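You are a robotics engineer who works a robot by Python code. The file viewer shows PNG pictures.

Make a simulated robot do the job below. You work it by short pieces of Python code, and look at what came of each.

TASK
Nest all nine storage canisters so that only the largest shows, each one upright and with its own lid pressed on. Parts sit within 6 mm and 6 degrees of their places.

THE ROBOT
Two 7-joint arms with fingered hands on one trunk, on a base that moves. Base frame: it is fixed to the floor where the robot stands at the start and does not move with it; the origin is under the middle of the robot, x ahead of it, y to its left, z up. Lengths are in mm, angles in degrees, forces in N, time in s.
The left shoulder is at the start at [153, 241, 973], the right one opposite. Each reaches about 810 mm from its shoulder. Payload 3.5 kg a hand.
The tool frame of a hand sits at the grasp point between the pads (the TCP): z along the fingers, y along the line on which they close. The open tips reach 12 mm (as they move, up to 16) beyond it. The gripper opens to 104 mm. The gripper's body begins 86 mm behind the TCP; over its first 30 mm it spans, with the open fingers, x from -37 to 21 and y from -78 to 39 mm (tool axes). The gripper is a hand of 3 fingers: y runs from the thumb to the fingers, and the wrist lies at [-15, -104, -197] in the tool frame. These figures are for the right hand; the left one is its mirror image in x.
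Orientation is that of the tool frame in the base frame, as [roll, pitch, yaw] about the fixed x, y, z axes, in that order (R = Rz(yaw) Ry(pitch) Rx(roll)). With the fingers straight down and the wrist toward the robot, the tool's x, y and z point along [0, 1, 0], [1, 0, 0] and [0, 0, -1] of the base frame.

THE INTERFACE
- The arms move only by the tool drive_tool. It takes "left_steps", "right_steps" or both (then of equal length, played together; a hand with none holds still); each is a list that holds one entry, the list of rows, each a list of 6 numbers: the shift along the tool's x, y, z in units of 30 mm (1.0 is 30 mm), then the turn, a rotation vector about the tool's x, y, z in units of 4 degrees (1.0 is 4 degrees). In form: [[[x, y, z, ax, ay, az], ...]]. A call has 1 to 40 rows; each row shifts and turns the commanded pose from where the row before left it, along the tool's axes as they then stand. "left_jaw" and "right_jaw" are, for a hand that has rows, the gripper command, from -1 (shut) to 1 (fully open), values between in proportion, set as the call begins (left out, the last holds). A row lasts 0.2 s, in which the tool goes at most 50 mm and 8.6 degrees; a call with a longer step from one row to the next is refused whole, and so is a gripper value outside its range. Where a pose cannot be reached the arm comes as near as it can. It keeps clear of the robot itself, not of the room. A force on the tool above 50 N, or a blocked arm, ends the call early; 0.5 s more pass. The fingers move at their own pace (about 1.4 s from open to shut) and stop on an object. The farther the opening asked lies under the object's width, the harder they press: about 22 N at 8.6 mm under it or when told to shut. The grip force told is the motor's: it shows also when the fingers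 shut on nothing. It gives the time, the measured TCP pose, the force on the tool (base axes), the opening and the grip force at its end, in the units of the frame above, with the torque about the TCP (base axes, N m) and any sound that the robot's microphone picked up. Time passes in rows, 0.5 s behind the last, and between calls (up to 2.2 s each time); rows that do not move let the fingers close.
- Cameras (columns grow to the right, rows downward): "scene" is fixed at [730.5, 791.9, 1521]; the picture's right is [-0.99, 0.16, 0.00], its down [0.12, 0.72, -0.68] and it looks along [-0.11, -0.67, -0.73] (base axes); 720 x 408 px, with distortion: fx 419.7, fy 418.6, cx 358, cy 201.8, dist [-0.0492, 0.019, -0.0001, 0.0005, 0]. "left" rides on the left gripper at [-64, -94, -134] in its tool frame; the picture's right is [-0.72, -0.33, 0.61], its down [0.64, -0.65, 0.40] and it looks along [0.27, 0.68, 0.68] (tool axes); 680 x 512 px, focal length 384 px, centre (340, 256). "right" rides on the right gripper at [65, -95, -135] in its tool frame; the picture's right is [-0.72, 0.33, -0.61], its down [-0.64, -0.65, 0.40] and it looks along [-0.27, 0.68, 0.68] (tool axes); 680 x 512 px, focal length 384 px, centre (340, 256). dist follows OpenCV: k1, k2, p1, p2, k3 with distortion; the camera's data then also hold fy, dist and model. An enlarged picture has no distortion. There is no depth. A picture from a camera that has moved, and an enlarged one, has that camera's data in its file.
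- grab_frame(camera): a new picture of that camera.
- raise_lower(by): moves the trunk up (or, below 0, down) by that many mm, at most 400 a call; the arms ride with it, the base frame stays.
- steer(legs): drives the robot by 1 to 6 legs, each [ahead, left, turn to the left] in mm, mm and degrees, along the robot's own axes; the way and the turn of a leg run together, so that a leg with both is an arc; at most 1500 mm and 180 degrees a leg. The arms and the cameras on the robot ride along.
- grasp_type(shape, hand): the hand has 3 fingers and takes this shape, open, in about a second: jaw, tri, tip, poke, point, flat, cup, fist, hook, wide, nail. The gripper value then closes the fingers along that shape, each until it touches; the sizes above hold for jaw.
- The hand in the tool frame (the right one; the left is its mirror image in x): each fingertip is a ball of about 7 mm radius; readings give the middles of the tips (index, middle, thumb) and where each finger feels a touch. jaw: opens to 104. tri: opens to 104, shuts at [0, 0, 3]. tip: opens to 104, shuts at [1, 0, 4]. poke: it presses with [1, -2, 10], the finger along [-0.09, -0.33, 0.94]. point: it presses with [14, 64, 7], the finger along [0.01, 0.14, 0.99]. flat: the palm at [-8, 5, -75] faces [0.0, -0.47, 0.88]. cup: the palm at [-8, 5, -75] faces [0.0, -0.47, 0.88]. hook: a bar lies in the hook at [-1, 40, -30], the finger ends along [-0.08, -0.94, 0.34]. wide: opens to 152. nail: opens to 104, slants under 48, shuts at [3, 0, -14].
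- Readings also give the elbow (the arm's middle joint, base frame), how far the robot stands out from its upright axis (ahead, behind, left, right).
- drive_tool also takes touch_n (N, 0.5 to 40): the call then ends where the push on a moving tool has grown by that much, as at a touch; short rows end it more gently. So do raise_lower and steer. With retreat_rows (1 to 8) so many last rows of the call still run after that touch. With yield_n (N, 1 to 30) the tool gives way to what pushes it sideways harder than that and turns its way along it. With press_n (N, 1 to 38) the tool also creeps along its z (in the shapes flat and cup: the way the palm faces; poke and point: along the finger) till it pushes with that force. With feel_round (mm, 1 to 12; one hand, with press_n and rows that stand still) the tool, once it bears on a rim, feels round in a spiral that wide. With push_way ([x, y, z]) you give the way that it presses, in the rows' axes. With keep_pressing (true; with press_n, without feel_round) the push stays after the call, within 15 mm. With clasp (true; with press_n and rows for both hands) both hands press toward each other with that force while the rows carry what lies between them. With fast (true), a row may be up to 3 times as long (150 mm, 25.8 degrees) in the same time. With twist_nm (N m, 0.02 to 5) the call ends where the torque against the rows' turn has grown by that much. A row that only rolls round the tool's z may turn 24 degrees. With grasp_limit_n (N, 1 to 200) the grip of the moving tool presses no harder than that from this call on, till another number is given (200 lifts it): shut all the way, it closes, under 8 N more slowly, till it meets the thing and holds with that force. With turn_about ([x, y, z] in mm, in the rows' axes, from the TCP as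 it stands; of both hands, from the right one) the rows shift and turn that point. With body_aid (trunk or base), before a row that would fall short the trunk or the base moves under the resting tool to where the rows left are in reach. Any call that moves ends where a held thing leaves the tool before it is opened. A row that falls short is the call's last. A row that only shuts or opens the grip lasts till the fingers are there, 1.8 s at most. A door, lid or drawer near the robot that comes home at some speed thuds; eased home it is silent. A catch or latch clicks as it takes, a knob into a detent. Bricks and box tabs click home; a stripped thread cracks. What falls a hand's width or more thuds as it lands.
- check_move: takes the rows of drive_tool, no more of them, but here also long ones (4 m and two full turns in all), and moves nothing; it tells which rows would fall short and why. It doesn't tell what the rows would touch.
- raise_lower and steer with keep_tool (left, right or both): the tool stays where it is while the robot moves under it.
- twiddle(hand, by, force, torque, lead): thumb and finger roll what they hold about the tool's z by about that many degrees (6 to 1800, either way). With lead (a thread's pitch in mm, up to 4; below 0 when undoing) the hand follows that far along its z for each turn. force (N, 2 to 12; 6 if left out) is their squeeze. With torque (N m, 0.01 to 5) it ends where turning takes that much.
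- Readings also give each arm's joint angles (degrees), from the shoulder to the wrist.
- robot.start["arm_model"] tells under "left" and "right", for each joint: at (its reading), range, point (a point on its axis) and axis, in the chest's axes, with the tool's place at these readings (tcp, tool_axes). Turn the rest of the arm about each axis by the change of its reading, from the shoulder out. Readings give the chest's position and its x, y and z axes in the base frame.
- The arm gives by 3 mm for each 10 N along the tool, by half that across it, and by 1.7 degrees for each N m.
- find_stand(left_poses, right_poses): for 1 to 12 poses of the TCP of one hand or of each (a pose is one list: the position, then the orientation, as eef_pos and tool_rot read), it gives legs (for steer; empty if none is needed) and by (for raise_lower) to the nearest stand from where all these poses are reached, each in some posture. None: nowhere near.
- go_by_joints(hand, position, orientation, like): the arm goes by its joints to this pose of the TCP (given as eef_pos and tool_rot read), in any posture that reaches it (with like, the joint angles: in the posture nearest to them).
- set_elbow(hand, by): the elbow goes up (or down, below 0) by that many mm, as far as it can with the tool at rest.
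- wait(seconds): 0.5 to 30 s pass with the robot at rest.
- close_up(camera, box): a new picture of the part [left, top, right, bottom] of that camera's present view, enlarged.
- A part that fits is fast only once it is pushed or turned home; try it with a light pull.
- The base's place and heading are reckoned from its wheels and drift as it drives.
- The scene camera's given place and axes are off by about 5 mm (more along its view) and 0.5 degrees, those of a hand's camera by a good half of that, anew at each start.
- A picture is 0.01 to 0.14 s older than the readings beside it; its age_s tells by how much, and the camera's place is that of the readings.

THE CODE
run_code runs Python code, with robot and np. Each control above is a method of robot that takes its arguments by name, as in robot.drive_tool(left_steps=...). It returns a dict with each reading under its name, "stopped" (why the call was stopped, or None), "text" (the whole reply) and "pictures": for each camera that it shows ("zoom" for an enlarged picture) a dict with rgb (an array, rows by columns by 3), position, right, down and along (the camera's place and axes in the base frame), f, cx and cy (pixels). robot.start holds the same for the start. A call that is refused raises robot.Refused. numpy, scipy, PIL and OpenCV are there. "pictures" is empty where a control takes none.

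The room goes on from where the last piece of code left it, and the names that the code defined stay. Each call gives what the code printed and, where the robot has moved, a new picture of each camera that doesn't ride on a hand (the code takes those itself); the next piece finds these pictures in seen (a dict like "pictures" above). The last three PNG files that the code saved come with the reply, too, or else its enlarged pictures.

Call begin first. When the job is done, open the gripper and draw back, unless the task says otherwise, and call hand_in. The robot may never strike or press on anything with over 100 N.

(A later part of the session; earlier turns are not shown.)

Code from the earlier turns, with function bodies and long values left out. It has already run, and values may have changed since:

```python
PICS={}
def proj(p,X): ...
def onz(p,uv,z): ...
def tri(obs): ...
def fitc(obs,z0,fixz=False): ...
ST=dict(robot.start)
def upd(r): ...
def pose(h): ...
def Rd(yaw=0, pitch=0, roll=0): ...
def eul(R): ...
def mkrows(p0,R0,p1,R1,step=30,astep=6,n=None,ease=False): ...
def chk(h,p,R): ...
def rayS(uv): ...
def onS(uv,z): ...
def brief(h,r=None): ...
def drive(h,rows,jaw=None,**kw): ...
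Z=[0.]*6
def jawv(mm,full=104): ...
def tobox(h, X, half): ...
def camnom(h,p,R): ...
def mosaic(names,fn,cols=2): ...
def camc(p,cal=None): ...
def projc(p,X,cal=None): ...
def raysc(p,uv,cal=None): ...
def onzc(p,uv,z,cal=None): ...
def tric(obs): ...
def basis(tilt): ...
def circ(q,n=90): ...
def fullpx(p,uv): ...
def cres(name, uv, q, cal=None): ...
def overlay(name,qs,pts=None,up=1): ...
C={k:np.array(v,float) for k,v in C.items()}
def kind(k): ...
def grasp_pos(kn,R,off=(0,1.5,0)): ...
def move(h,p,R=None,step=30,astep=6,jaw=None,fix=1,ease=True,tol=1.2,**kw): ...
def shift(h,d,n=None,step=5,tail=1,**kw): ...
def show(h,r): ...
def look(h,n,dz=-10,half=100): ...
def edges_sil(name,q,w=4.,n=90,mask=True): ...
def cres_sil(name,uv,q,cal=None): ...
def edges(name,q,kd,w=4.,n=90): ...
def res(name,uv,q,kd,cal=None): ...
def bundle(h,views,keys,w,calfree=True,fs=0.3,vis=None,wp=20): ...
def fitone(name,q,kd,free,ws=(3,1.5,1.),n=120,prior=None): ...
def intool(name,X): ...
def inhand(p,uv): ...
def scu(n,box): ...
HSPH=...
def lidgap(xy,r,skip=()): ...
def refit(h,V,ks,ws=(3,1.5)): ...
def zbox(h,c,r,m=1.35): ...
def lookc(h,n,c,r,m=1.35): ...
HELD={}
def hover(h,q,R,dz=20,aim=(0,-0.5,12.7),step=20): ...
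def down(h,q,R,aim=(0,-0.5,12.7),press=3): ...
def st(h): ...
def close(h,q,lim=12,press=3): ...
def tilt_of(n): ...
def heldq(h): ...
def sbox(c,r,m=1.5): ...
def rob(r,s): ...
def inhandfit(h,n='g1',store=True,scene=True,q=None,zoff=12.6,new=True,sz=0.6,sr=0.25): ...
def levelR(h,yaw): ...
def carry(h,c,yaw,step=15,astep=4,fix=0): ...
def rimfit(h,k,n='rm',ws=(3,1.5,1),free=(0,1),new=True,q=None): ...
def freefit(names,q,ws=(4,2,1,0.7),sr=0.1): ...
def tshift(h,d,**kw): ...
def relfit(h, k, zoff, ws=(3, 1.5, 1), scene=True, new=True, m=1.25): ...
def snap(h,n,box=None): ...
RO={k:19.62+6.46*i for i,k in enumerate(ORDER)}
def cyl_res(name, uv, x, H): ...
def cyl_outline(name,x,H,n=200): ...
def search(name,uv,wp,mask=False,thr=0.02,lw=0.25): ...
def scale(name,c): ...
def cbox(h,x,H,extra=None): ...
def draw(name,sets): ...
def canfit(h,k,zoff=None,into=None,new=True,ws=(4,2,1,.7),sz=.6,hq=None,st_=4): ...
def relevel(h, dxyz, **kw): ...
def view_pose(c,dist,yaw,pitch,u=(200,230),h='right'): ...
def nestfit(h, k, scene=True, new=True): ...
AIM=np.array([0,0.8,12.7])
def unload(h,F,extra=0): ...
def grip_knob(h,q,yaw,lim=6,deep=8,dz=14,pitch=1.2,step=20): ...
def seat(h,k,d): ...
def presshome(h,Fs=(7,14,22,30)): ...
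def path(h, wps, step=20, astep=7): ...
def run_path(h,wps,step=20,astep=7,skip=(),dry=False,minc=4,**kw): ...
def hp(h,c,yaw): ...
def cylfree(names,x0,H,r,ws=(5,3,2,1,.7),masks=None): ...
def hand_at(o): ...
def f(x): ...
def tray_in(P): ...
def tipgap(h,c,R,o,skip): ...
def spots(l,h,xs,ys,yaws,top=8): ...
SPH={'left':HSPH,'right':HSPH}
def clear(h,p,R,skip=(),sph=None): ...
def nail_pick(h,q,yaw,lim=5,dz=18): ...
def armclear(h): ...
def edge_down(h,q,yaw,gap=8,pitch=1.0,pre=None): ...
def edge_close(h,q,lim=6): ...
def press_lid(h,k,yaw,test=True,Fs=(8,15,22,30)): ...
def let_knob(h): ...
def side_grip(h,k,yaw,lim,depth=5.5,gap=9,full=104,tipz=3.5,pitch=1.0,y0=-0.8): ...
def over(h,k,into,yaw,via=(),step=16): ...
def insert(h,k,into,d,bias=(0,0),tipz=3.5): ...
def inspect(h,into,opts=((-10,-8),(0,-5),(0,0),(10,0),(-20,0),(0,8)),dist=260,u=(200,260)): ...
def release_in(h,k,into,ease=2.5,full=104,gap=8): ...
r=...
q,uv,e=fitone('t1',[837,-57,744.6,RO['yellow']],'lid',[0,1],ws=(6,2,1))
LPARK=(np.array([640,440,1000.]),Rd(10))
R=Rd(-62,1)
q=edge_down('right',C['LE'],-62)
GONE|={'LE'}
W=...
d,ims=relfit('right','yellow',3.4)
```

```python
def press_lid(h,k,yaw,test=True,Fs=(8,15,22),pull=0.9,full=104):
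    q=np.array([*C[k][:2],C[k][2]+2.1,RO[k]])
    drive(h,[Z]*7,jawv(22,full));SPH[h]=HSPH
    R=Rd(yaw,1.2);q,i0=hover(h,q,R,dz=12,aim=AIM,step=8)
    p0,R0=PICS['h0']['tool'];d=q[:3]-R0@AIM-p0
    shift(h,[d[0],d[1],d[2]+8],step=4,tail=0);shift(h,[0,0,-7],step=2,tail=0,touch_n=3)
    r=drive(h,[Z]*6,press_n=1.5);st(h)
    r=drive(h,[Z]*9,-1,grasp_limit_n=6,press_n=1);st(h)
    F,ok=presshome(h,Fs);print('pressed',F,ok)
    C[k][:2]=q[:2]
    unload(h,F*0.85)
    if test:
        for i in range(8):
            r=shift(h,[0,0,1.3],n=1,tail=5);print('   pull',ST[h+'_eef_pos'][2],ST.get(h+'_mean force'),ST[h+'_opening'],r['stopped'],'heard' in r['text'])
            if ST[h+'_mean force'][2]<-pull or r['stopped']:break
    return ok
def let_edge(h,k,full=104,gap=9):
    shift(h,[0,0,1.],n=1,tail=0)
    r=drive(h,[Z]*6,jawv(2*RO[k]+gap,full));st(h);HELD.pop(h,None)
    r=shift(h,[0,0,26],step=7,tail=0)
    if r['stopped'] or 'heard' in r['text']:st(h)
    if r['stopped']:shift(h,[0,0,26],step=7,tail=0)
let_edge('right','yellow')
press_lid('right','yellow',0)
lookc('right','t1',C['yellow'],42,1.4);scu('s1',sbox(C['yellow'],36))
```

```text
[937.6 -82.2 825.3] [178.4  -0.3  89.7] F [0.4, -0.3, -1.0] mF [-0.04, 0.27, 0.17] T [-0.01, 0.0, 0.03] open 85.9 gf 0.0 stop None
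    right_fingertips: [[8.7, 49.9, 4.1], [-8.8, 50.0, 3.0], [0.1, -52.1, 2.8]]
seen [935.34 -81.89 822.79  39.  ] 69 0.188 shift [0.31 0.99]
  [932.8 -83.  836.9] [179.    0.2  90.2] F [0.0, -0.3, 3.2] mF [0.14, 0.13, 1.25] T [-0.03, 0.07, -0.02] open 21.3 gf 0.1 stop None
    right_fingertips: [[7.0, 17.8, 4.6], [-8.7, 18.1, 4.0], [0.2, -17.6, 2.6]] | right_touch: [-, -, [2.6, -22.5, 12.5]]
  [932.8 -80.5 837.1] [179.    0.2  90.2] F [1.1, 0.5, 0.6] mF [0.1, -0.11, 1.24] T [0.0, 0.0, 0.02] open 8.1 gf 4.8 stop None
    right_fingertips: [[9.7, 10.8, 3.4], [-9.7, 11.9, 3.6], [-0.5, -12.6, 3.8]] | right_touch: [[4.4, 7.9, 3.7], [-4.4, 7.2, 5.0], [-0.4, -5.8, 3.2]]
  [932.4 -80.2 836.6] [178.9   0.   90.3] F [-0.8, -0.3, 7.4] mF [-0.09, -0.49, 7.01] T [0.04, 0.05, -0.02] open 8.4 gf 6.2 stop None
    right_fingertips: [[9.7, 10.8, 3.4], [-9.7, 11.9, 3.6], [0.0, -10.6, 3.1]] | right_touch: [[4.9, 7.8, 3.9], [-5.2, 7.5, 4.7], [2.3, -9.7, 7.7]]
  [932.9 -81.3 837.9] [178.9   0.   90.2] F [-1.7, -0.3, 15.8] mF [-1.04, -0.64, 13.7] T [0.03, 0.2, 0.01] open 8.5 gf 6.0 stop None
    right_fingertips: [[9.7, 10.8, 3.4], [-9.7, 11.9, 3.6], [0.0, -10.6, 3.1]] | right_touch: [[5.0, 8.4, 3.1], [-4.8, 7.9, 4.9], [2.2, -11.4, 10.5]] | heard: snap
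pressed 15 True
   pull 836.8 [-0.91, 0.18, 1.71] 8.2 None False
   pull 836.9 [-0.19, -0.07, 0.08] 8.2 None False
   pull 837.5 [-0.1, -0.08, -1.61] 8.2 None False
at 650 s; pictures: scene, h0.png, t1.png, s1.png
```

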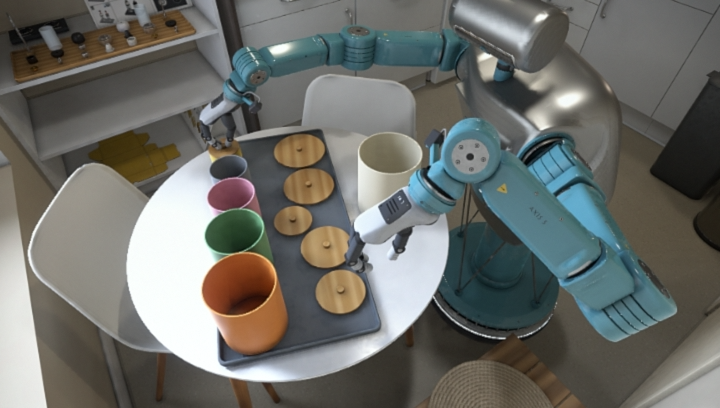

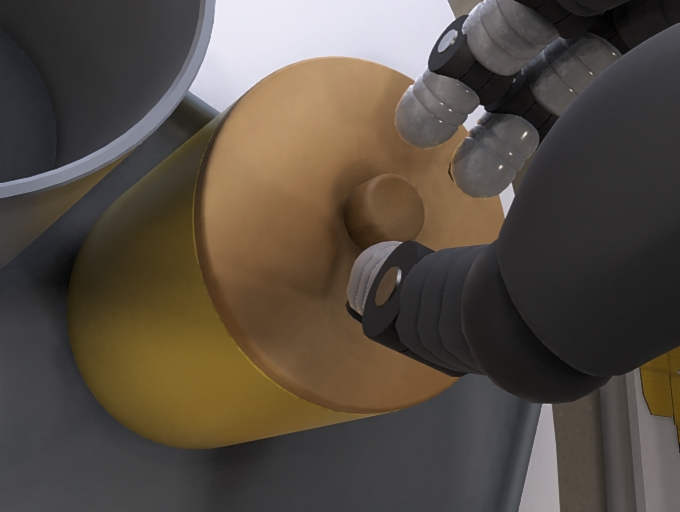

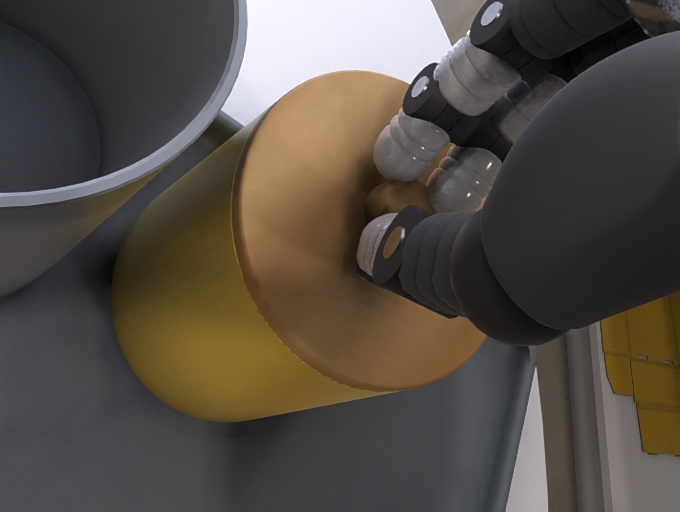

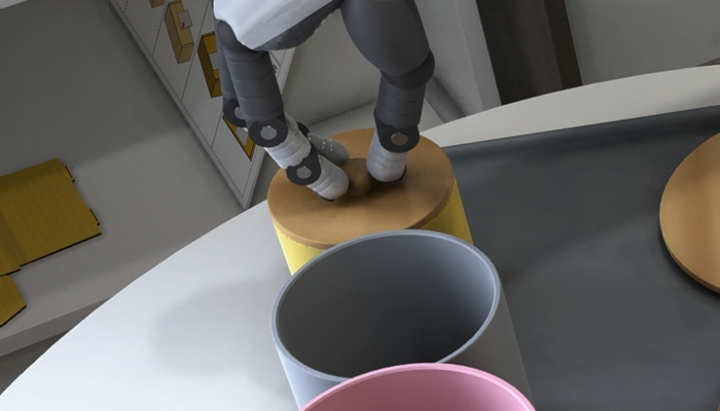

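```python
let_knob('right')
print(chk('right',[918.4,13.2,940],Rd(8,1))['text'][:100])
q=side_grip('right','yellow',0,14)
if q is not None:
    shift('right',[0,-1,10],step=2,tail=4);st('right')
    d,ims=canfit('right','yellow',sz=1.5)
    SPH['right']=hand_at(75)
    d,ims=over('right','yellow','grey',5);mosaic(ims,'m.png')
```

```text
[935.5 -80.9 838.1] [179.1   0.2  90.2] F [-0.8, -0.2, 0.4] mF [0.06, -0.17, -0.07] T [-0.02, -0.04, 0.0] open 21.9 gf 0.0 stop None
    right_fingertips: [[9.2, 19.2, 3.4], [-7.7, 19.2, 3.2], [0.3, -18.9, 2.9]]
right hand would fall short: row 8, 9, 10 (row 8: the arm is stretched; short by 11.0 mm and 1.0 deg
[[8.7, 51.5, 4.3], [-9.2, 50.8, 4.0], [-0.3, -50.6, 2.9]]
clear {}
seen [937.68 -80.29 822.79  39.  ] 52 0.055 shift [2.34 1.59]
  [937.8 -80.3 820. ] [179.1  -0.2  89.8] F [0.3, 0.0, -0.2] mF [-0.24, -0.08, 0.18] T [0.03, 0.02, 0.04] open 89.2 gf 0.1 stop None
    right_fingertips: [[8.7, 51.5, 4.3], [-9.2, 50.8, 4.0], [-0.3, -50.6, 2.9]]
  in tool [ 0.15 -1.85 -3.37] 0.075
  [937.9 -80.3 820.1] [179.1  -0.2  89.8] F [-0.7, 0.9, -0.2] mF [0.07, 0.12, -0.01] T [0.02, -0.07, 0.01] open 74.6 gf 14.0 stop None
    right_fingertips: [[8.9, 40.2, 4.6], [-9.9, 41.2, 3.6], [-0.4, -47.1, 2.3]] | right_touch: [[6.8, 35.9, 3.8], [-8.4, 36.2, 3.9], [-0.9, -42.1, 2.3]]
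  [938.  -82.5 831.2] [179.1  -0.2  89.8] F [0.5, 0.3, -2.4] mF [-0.19, 0.15, -2.06] T [-0.03, 0.0, -0.02] open 74.6 gf 14.3 stop None
    right_fingertips: [[8.9, 40.2, 4.6], [-9.9, 41.2, 3.6], [-0.4, -47.1, 2.3]] | right_touch: [[7.1, 36.4, 3.6], [-8.5, 36.0, 4.6], [0.0, -42.1, 2.6]]
can [935.14 -81.84 834.28  39.     0.04  -0.62] H -0.4 off [ 0.04 -3.73 -3.69] bot [936.06 -81.79 749.63] [(107, 0, 0.03), (126, 0, 0.13)] sc [-0.62  0.05 -0.15]
rows 16 {} right hand would fall short: row 7, 8, 13, 15 (row 7: the arm is stretched; short by 9.0 mm and 0.0 degrees; no clear posture reaches the last pose from here; it does with the base 100.0 mm ahead and 0.0 to the left; it does with the tool turned by [23.0, -19.
Traceback (most recent call last):
  File "code94", line 8, in <module>
    d,ims=over('right','yellow','grey',5);mosaic(ims,'m.png')
          ~~~~^^^^^^^^^^^^^^^^^^^^^^^^^^^
  File "code85", line 5, in over
    run_path(h,W,step=step,astep=4);drive(h,[Z]*2);st(h)
    ~~~~~~~~^^^^^^^^^^^^^^^^^^^^^^^
  File "code59", line 24, in run_path
    if not ok:raise RuntimeError('path not clear')
              ^^^^^^^^^^^^^^^^^^^^^^^^^^^^^^^^^^^^
RuntimeError: path not clear
at 666 s; pictures: scene, h1.png, ca.png, cs.png
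```

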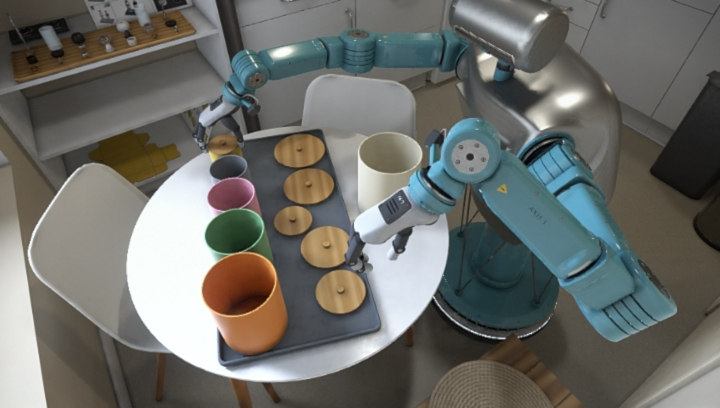

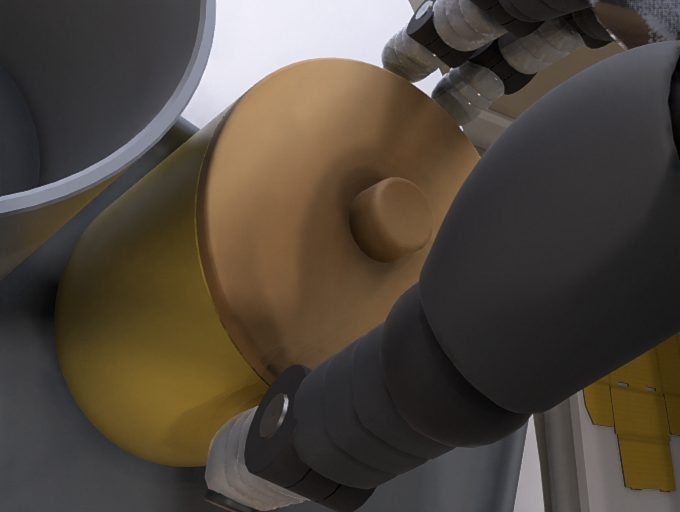

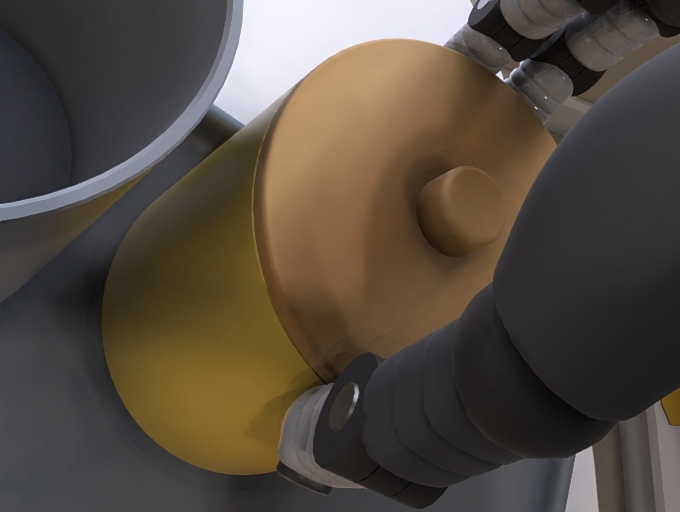

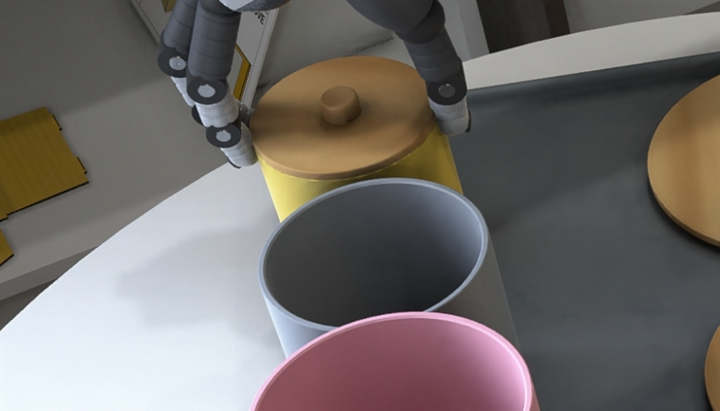

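```python
p=scu('s1',[400,100,600,340])
for uv in[(470,150),(478,190),(492,205),(465,120),(500,235),(520,243)]:
    o,d=rayS(uv);print(uv,[np.round(o+d*(y-o[1])/d[1]) for y in(61,140)])
print(ST['chest position'],ST['stands out'],ST['trunk travel left (down, up)'])
```

```text
(470, 150) [array([332.,  61., 859.]), array([375., 140., 930.])]
(478, 190) [array([279.,  61., 710.]), array([328., 140., 798.])]
(492, 205) [array([221.,  61., 639.]), array([276., 140., 734.])]
(465, 120) [array([363.,  61., 952.]), array([ 403.,  140., 1013.])]
(500, 235) [array([157.,  61., 487.]), array([219., 140., 599.])]
(520, 243) [array([ 71.,  61., 427.]), array([142., 140., 545.])]
[247.8, 58.3, 982.8] [893.0, 240.0, 588.0, 317.0] [-77.0, 677.0]
at 666 s; pictures: s1.png
```

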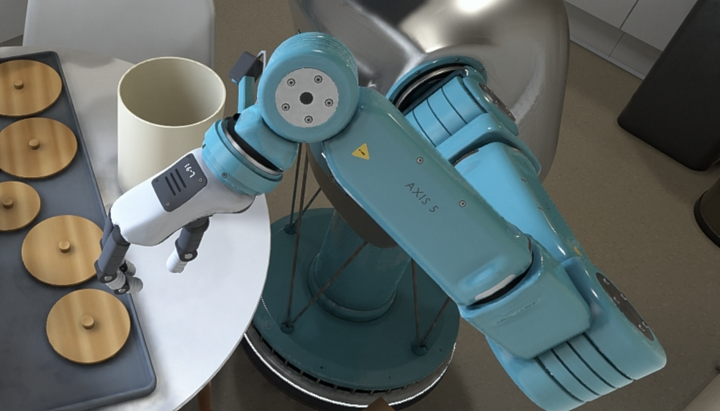

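```python
r=upd(robot.steer(legs=[[32,0,0]],keep_tool='right'));st('right');print(ST['robot x, y, heading'])
d,ims=canfit('right','yellow',into='grey',sz=.8)
d,ims=over('right','yellow','grey',5);mosaic(ims,'m.png')
```

```text
[938.5 -81.6 830.6] [179.1  -0.1  89.7] F [0.2, 1.4, -1.8] mF [-0.19, 0.15, -2.06] T [-0.01, -0.04, 0.01] open 74.6 gf 13.6 stop None
    right_fingertips: [[8.9, 40.2, 4.6], [-9.9, 41.2, 3.6], [-0.4, -47.1, 2.3]] | right_touch: [[7.1, 36.4, 3.7], [-9.0, 36.1, 4.2], [-0.3, -41.8, 2.5]]
[148.7, 58.4, 0.3]
can [934.23 -81.95 833.96  39.    -0.11  -0.7 ] H -0.4 off [-0.01 -3.85 -3.68] bot [935.27 -82.12 749.32] [(106, 94, 0.04), (131, 62, 0.14)] sc [-0.44 -0.15  0.14]
  bottom-rim [ 16.83 -95.35 -89.64] top-rim [ 15.79 -95.18] rim vs map [0.09 0.03 0.34]
  [921.3  12.7 934.9] [179.7  -0.2  95.2] F [0.7, -0.7, -2.3] mF [0.0, 0.49, -2.23] T [0.01, 0.01, -0.02] open 74.9 gf 14.2 stop None
    right_fingertips: [[8.9, 40.2, 4.6], [-9.9, 41.2, 3.6], [-0.4, -47.1, 2.3]] | right_touch: [[8.3, 35.6, 3.9], [-8.8, 36.2, 3.6], [0.2, -41.3, 2.6]]
can [917.58  12.58 938.09  39.     0.08   0.42] H 0.2 off [-0.02 -3.01 -3.38] bot [916.96  12.7  853.44] [(109, 64, 0.05), (185, 70, 0.1)] sc [-1.11 -0.35  0.36]
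  bottom-rim [-1.69 -1.31 14.7 ] top-rim [-1.07 -1.43] rim vs map [0.3  0.8  0.12]
at 671 s; pictures: scene, ca.png, cs.png, m.png
```

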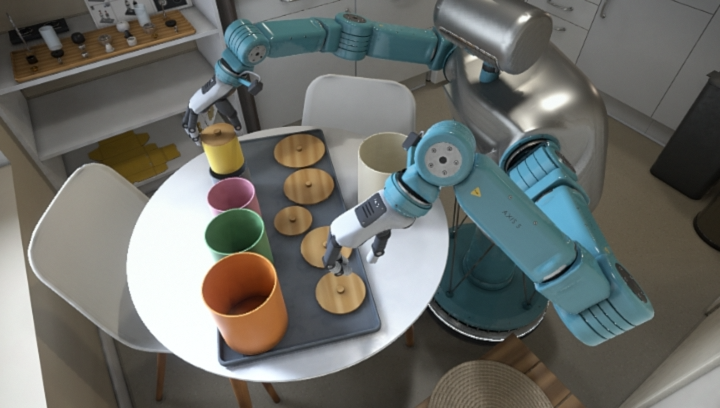

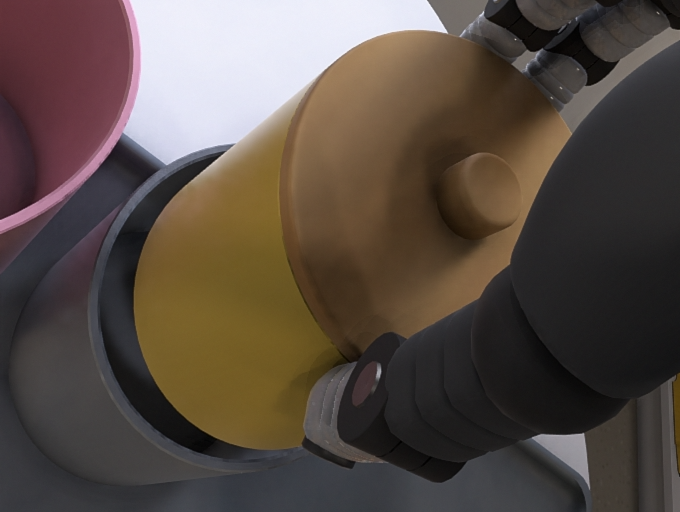

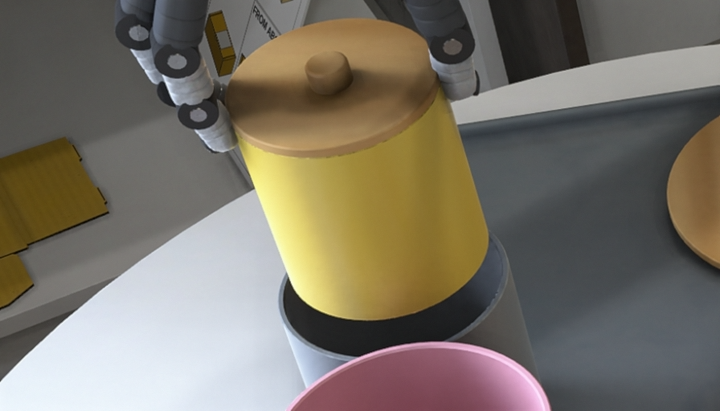

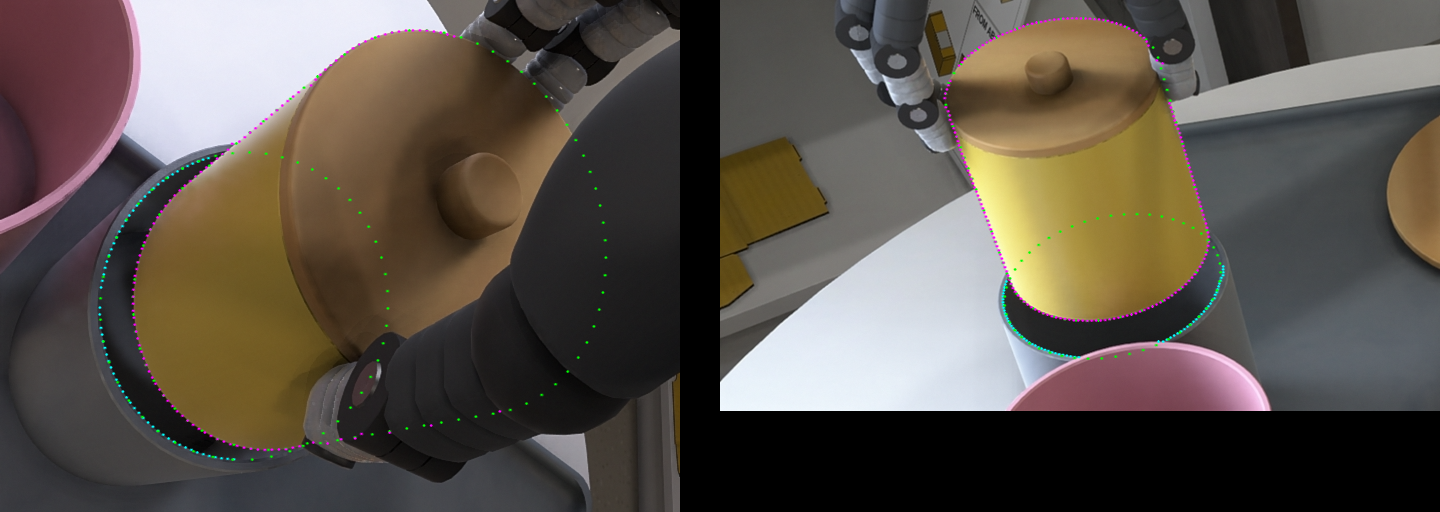

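```python
if insert('right','yellow','grey',d,bias=(-0.8,0)) and heldq('right')[2]-C['grey'][2]<19:
    shift('right',[-1.5,0,0.5],n=1,tail=0)
    release_in('right','yellow','grey',ease=3)
    inspect('right','grey',opts=((0,-8),(5,-5),(10,0),(0,8)))
```

```text
can [917.28  14.02 930.48  39.     0.07  -0.09] H 0.2 off [ 0.45 -3.02 -3.19] bot [917.42  14.13 845.83] [(109, 61, 0.04), (188, 71, 0.11)] sc [-0.81  0.16 -0.15]
  bottom-rim [-1.12  0.92  7.02] top-rim [-1.26  0.81] rim vs map [0.19 0.01 0.19]
  [920.3  14.4 849.9] [179.2  -0.1  95.1] F [0.2, -0.4, -1.7] mF [0.05, 0.06, -2.01] T [-0.01, 0.0, -0.01] open 74.7 gf 13.5 stop stopped in row 5 (right hand): the force on the tool changed by as much as was asked; the commanded pose now lies on the row's line, as far along as the tool got
    right_fingertips: [[8.9, 40.2, 4.6], [-9.4, 39.9, 4.0], [-0.3, -47.1, 4.6]] | right_touch: [[8.2, 34.9, 4.0], [-9.9, 35.8, 3.9], [-0.2, -42.1, 1.8]] | stopped in row 5 (right hand): the force on the tool changed by as much as was asked; the commanded pose now lies on the row's line, as far along as the tool got
lid over outer rim 14.430994748173816
  [919.9  13.5 850.9] [179.2  -0.1  95.1] F [-1.2, 0.9, -1.7] mF [0.13, -0.07, -1.75] T [0.0, 0.02, 0.01] open 75.8 gf 3.2 stop None
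    right_fingertips: [[9.4, 40.7, 4.8], [-8.9, 41.7, 3.9], [-0.1, -47.7, 2.9]] | right_touch: [[8.7, 35.0, 4.2], [-8.3, 36.6, 4.7], [0.4, -41.9, -0.1]]
  [920.   13.5 850.9] [179.2  -0.1  95. ] F [0.0, 0.2, 0.4] mF [-0.06, 0.1, -0.41] T [0.05, 0.0, -0.02] open 87.5 gf 0.1 stop None
    right_fingertips: [[8.3, 48.9, 4.4], [-9.7, 50.3, 4.4], [0.3, -51.3, 3.5]]
rows 8 {} every row is in reach
inner-outer [ -2.46  -0.24 -11.97] rim [917.94  13.39 838.65] vs map [-0.41  0.19  0.03] [(107, 147), (79, 133)] sc [-0.79 -0.02 -0.1 ]
at 685 s; pictures: scene, na.png, ns.png, m.png
```

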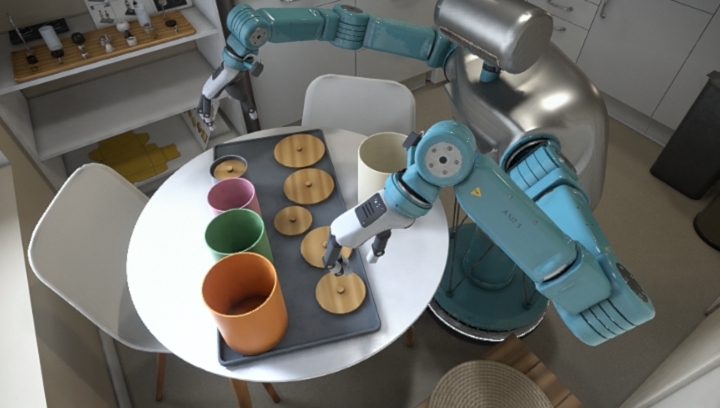

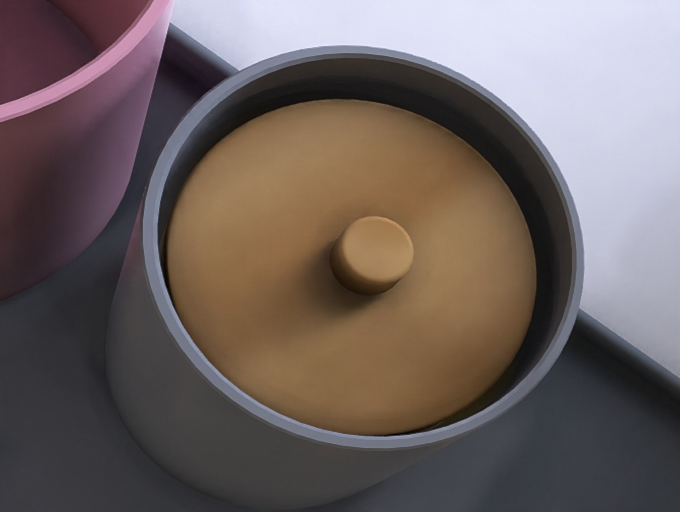

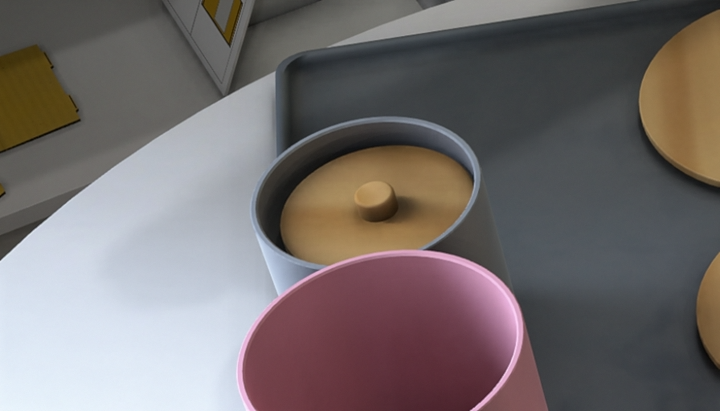

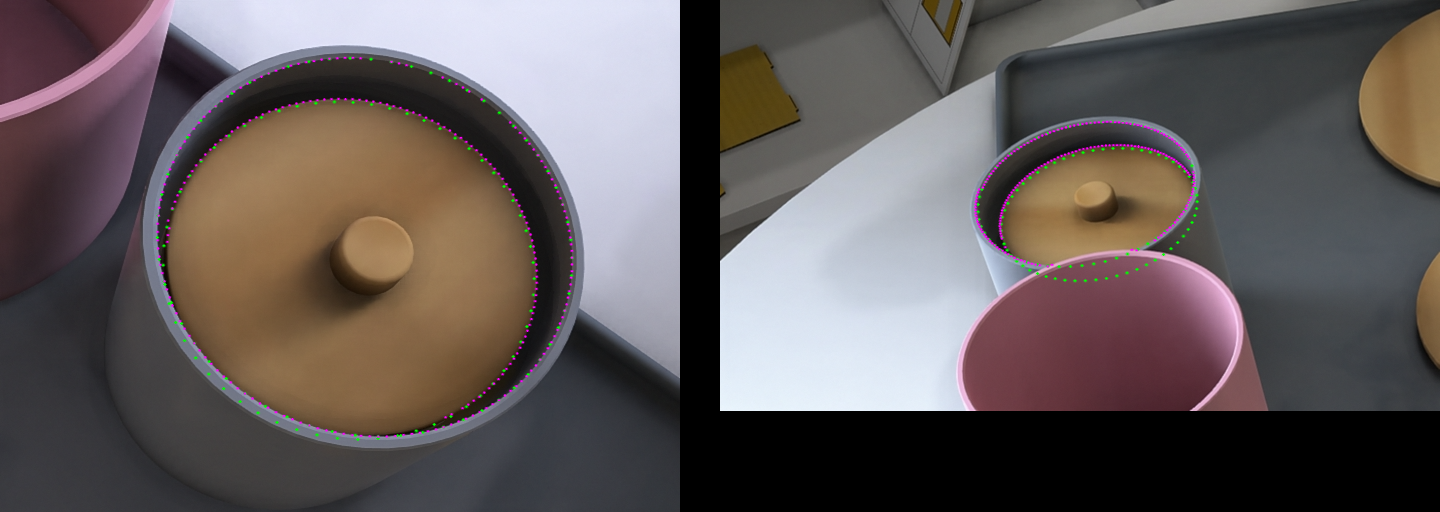

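```python
drive('right',[Z]*6,jawv(2*RO['grey']+8));print(ST['right_fingertips']);SPH['right']=hand_at(99)
for y in(10,20,25,30,35,40):R=Rd(y,1);print(y,tipgap('right',C['LC'],R,99,['LC']),clear('right',C['LC'][:3]+[0,0,3],R),chk('right',C['LC'][:3]+[0,0,3],R)['text'][:50].split('\n')[0])
R=Rd(32,1)
run_path('right',[(np.array([790,60,920.]),Rd(25,1)),(C['LC'][:3]+[-3,0,120],R),(C['LC'][:3]+[0,0,50],R)],step=25);armclear('right')
q=edge_down('right',C['LC'],32);armclear('right')
ims=edge_close('right',q);mosaic(ims,'m.png')
```

```text
[[9.6, 52.0, 5.3], [-9.2, 56.0, 4.0], [-0.3, -57.1, 2.0]]
10 29.7 {'pink': -1.5, 'cream': 21.2} every row is in reach
20 19.9 {'pink': 1.6} every row is in reach
25 15.2 {'pink': 4.4, 'cream': 24.2} every row is in reach
30 10.6 {'pink': 7.9, 'cream': 20.0} every row is in reach
35 6.4 {'pink': 12.0, 'cream': 17.3} every row is in reach
40 2.5 {'pink': 16.6, 'cream': 16.4} every row is in reach
rows 16 {'pink': 9.5, 'cream': 23.3} every row is in reach
  forearm axis to cream 119.0 elbow [ 599.2 -207.   983.7]
seen [779.34 125.57 744.6   45.46] 56 0.089 shift [0.03 0.09]
  second look [  0.18   0.38 -10.81] 0.099
  [779.8 124.9 751.9] [179.3  -0.1 122.1] F [0.4, -0.8, 0.3] mF [0.25, 0.08, -0.05] T [0.0, 0.01, -0.01] open 96.2 gf 0.1 stop None
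    right_fingertips: [[9.6, 52.0, 5.3], [-8.9, 56.9, 4.4], [-0.3, -57.1, 2.0]]
  [779.2 125.3 747.9] [178.9   0.  122.2] F [-0.3, -0.7, 2.3] mF [-0.06, 0.21, 1.01] T [0.05, -0.06, -0.04] open 96.1 gf 0.1 stop None
    right_fingertips: [[8.1, 52.2, 5.3], [-8.9, 56.1, 4.3], [-0.3, -57.1, 2.0]] | right_touch: [-, [-11.2, 58.8, 12.2], [-0.4, -56.7, 10.3]]
  forearm axis to cream 94.0 elbow [ 600.1 -206.3  952.8]
  [779.9 125.8 747.3] [179.1  -0.1 122.1] F [0.0, -0.3, -0.4] mF [-0.33, -0.19, 1.48] T [-0.04, 0.06, -0.02] open 89.2 gf 6.1 stop None
    right_fingertips: [[9.4, 51.9, 4.6], [-8.8, 51.0, 4.1], [0.0, -50.8, 3.9]] | right_touch: [[7.0, 46.0, 3.2], [-9.2, 45.7, 4.5], [-0.6, -45.0, 3.2]]
  [779.5 125.2 756. ] [179.1  -0.1 122.1] F [0.3, 0.5, 0.2] mF [0.1, 0.27, -0.42] T [0.0, 0.01, -0.02] open 90.5 gf 6.2 stop None
    right_fingertips: [[8.7, 53.5, 5.4], [-8.8, 51.0, 4.1], [0.0, -50.8, 3.9]] | right_touch: [-, [-8.7, 45.7, 3.1], [0.0, -44.9, 2.9]]
held [779.85 124.95 753.04  45.45  -2.1   -0.16] [86, 111] 0.013 off [-0.35  0.06  2.66] sc [ 0.09 -0.81  0.69]
at 701 s; pictures: scene, g1.png, g1s.png, m.png
```

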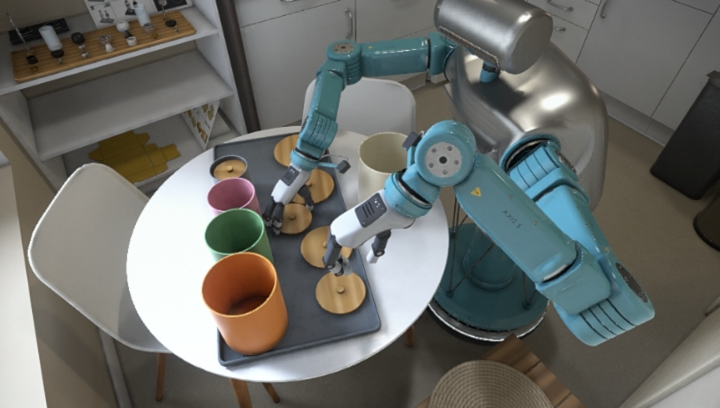

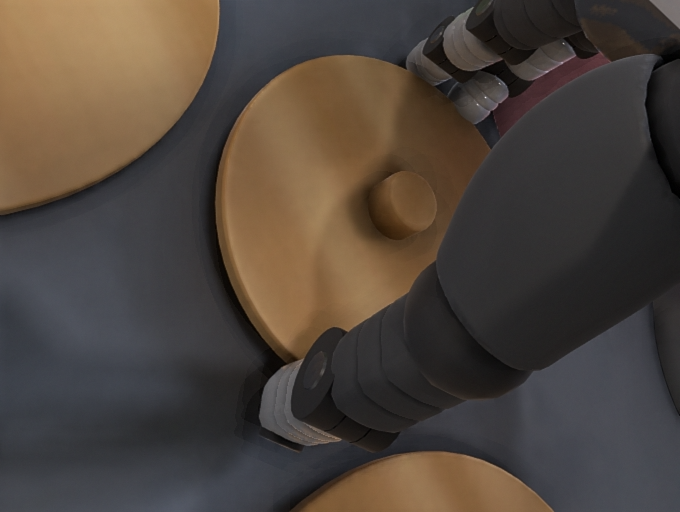

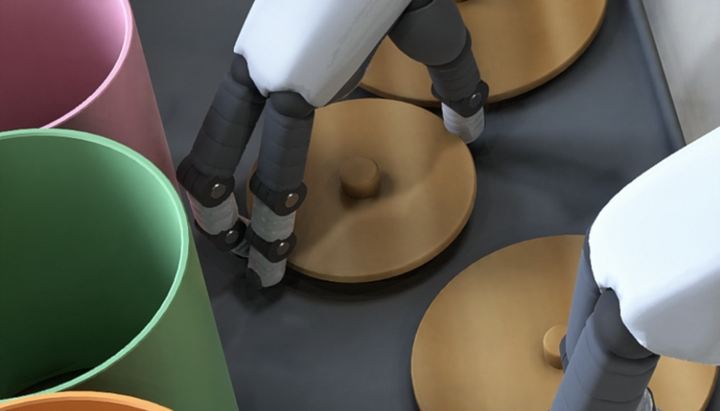

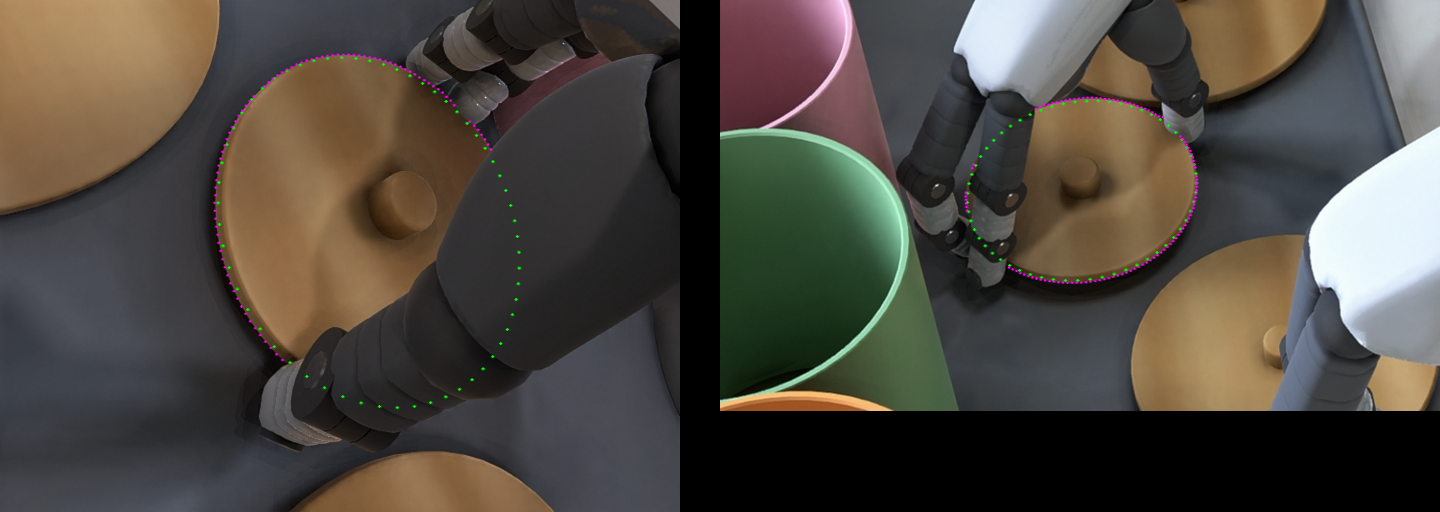

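```python
r=drive('right',[Z]*8,-1,grasp_limit_n=8);st('right')
ims=inhandfit('right',zoff=3.2,sz=1.5,sr=.1);mosaic(ims,'m.png')
```

```text
[779.4 125.2 755.9] [179.1  -0.1 122.1] F [0.4, -0.6, 0.1] mF [0.2, -0.06, -0.52] T [-0.03, 0.02, -0.02] open 88.0 gf 7.9 stop None
    right_fingertips: [[9.2, 52.2, 5.5], [-8.8, 51.0, 4.1], [-0.2, -50.1, 3.3]] | right_touch: [[7.0, 46.1, 3.3], [-9.5, 45.4, 4.2], [-1.3, -44.3, 1.3]]
held [780.18 125.05 753.34  45.45   0.04   0.99] [86, 104] 0.032 off [-0.43  0.45  2.27] sc [ 0.11 -0.78  0.63]
at 702 s; pictures: scene, g1.png, g1s.png, m.png
```

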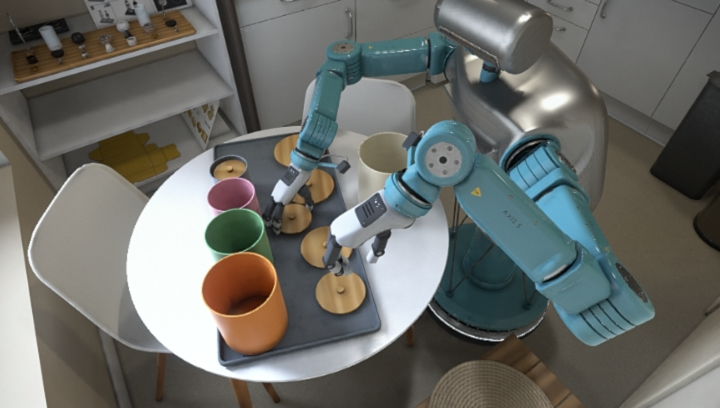

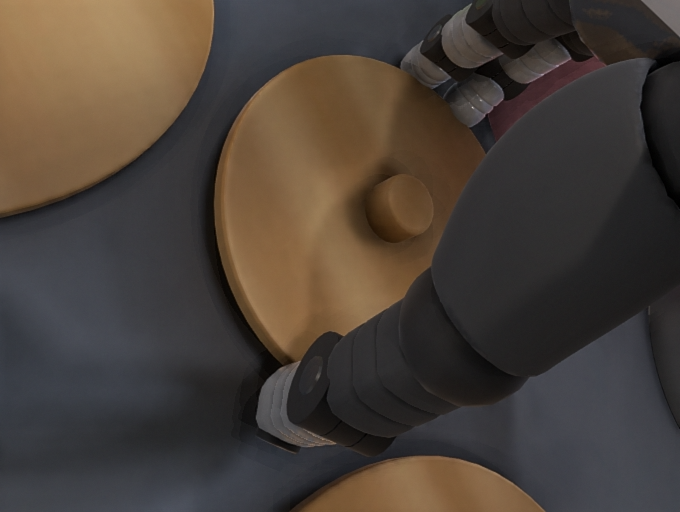

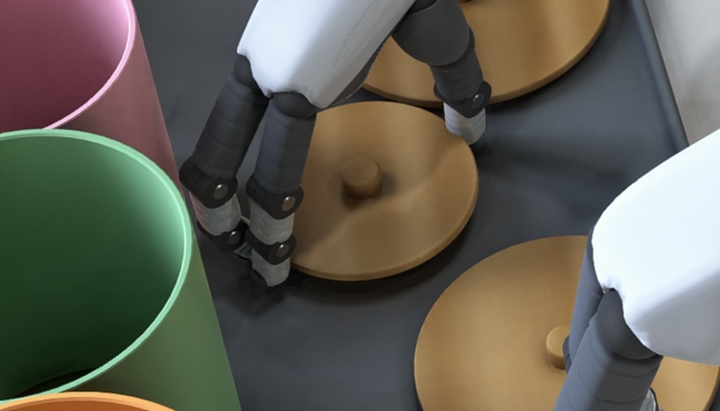

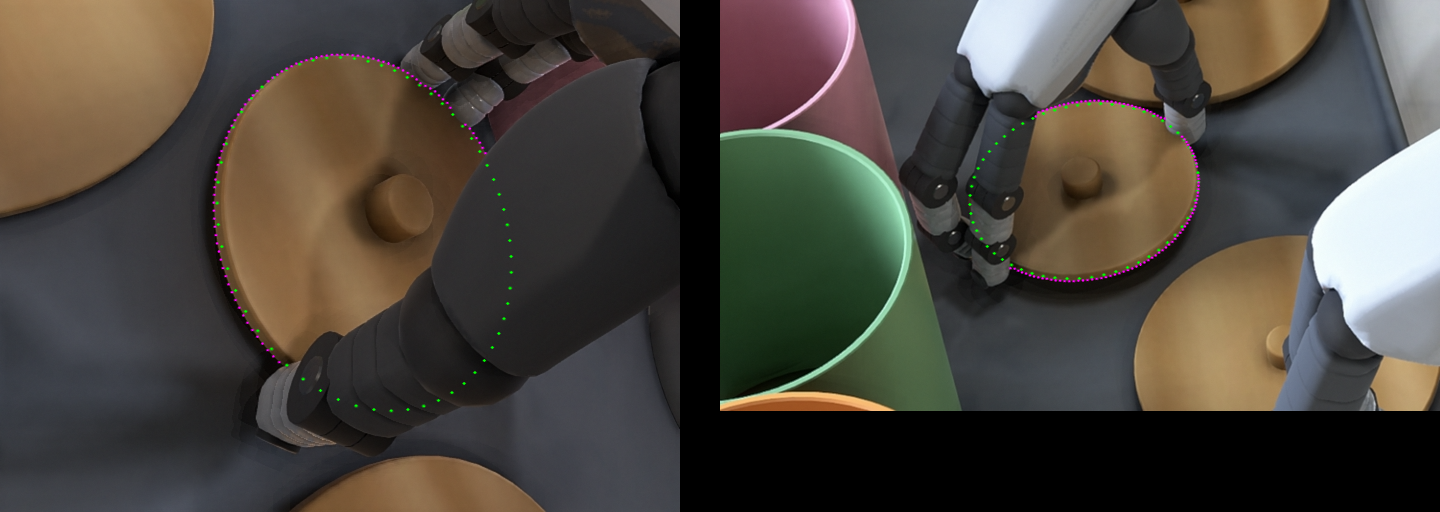

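```python
upd(robot.wait(seconds=6));st('right')
ims=inhandfit('right',zoff=2.6,sz=1.5,sr=.1);mosaic(ims,'m.png')
```

```text
[779.5 125.2 755.9] [179.1  -0.1 122.1] F [0.2, 0.4, -0.1] mF [0.02, -0.03, -0.28] T [-0.02, -0.01, 0.02] open 89.6 gf 8.1 stop None
    right_fingertips: [[6.9, 53.0, 5.2], [-8.8, 51.0, 4.1], [-0.2, -50.1, 3.3]] | right_touch: [[6.3, 45.4, 5.4], [-9.3, 46.1, 3.3], [-0.9, -44.6, 1.5]]
held [780.2  124.78 753.15  45.45  -3.88  -0.87] [84, 118] 0.018 off [-0.65  0.27  2.46] sc [ 0.32 -0.66  0.55]
at 708 s; pictures: scene, g1.png, g1s.png, m.png
```

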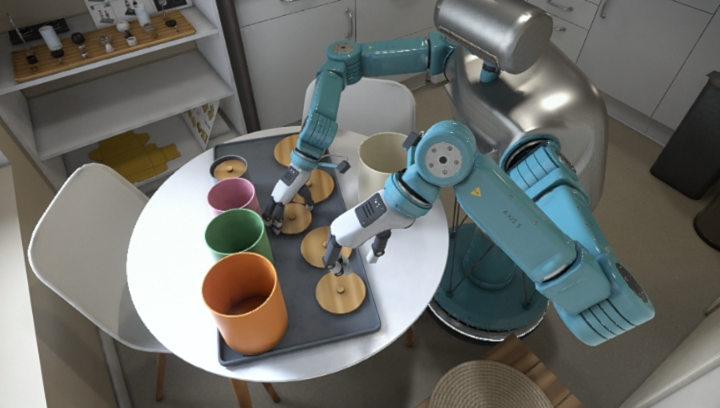

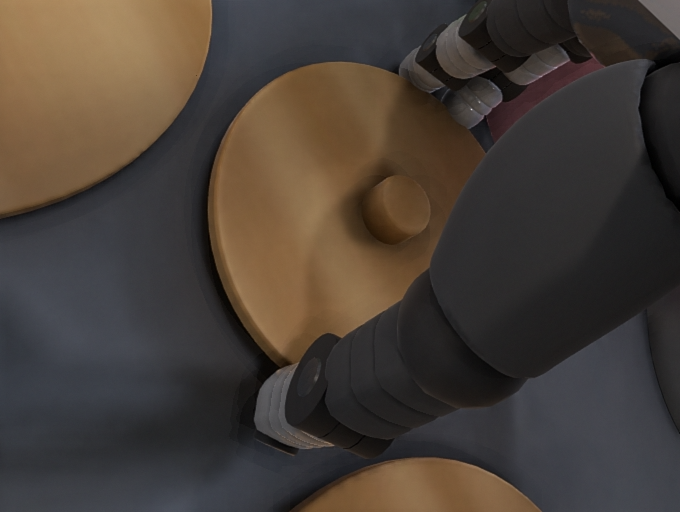

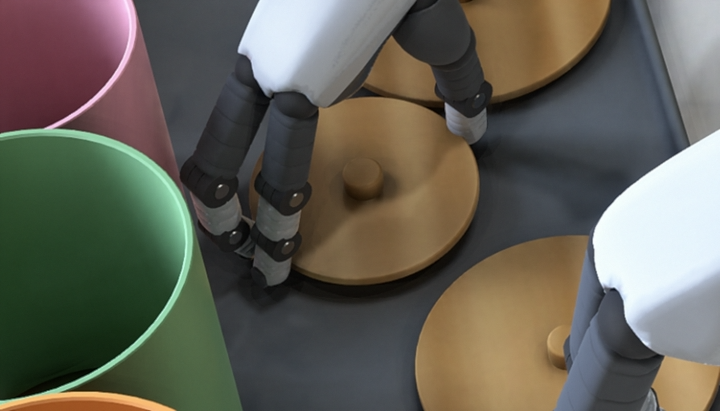

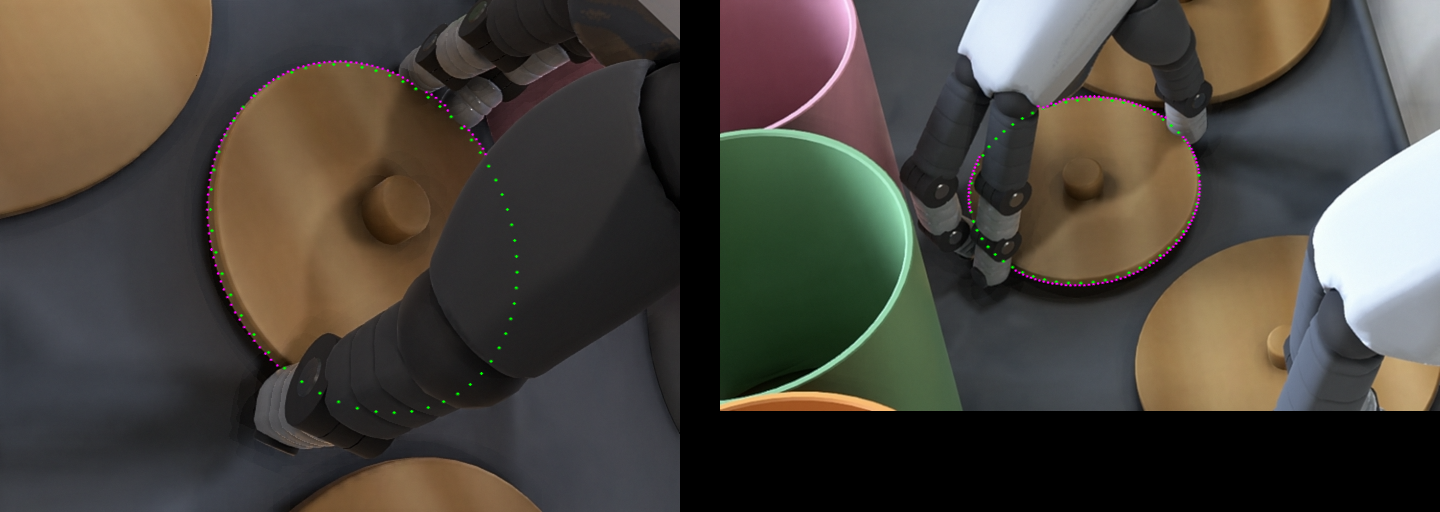

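```python
r=shift('right',[0,0,-10],step=2,touch_n=2,tail=0);st('right')
r=drive('right',[Z]*6,1);st('right');HELD.pop('right',None)
r=shift('right',[0,0,25],step=6,tail=0)
if r['stopped']:shift('right',[0,0,25],step=6,tail=0)
lookc('right','t1',C['LC'],46,1.3);q,uv,e=fitone('t1',C['LC'],'lid',[0,1],ws=(5,2,1));print(q,e);C['LC']=q
run_path('right',[(np.array([775,115,900.]),Rd(30,1)),(np.array([790,-90,880.]),Rd(0,0))],step=25)
upd(robot.grasp_type(shape='wide',hand='right'));upd(robot.wait(seconds=1));print(ST['right_opening'],ST['right_fingertips'])
ims=[]
for o in(152,140,125,112,99,88):
    drive('right',[Z]*7,jawv(o,152));print(o,ST['right_opening'],ST['right_fingertips'])
    if o in(152,99):ims.append(scu('s1',sbox([790,-90,905],70))['rgb']);ims.append(snap('right','t1')['rgb'])
mosaic(ims,'m.png')
```

```text
[779.9 126.  748.3] [179.1  -0.1 122.2] F [-0.1, -0.6, 0.9] mF [0.02, -0.03, -0.28] T [-0.04, 0.01, 0.0] open 87.6 gf 8.0 stop stopped in row 5 (right hand): the force on the tool changed by as much as was asked; the commanded pose now lies on the row's line, as far along as the tool got
    right_fingertips: [[10.0, 50.9, 4.7], [-9.9, 50.2, 3.8], [-0.2, -50.1, 3.3]] | right_touch: [[8.0, 45.0, 3.0], [-9.8, 45.5, 4.3], [0.3, -46.0, 2.6]] | stopped in row 5 (right hand): the force on the tool changed by as much as was asked; the commanded pose now lies on the row's line, as far along as the tool got
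  [780.  125.9 748.2] [179.2  -0.1 122.1] F [-0.4, -0.6, 0.0] mF [0.0, -0.14, 0.49] T [0.0, 0.01, -0.03] open 95.4 gf 0.0 stop None
    right_fingertips: [[8.0, 59.1, 2.6], [-9.4, 59.2, 3.9], [-0.8, -59.0, 0.8]]
[779.62 125.07 744.6   45.46] 0.08175573040885173
rows 17 {'pink': 8.3, 'cream': 20.1} every row is in reach
151.3 [[5.8, 82.5, -13.9], [-10.8, 82.8, -13.1], [-0.2, -82.5, -14.9]]
152 151.3 [[5.8, 82.5, -13.9], [-10.8, 82.8, -13.1], [-0.2, -82.5, -14.9]]
140 139.6 [[5.7, 76.9, -9.0], [-10.8, 77.5, -7.5], [-0.2, -78.8, -8.5]]
125 124.2 [[6.6, 69.8, -4.2], [-11.7, 70.3, -1.8], [0.1, -70.4, -2.9]]
112 115.4 [[5.7, 61.9, -0.1], [-10.9, 62.6, 1.7], [0.5, -62.9, -1.4]]
99 98.2 [[6.1, 55.4, 4.5], [-11.2, 55.8, 3.6], [0.3, -57.5, 2.1]]
88 89.1 [[5.6, 51.4, 3.6], [-10.9, 51.8, 3.9], [0.4, -52.2, 3.5]]
at 733 s; pictures: scene, s1.png, t1.png, m.png
```

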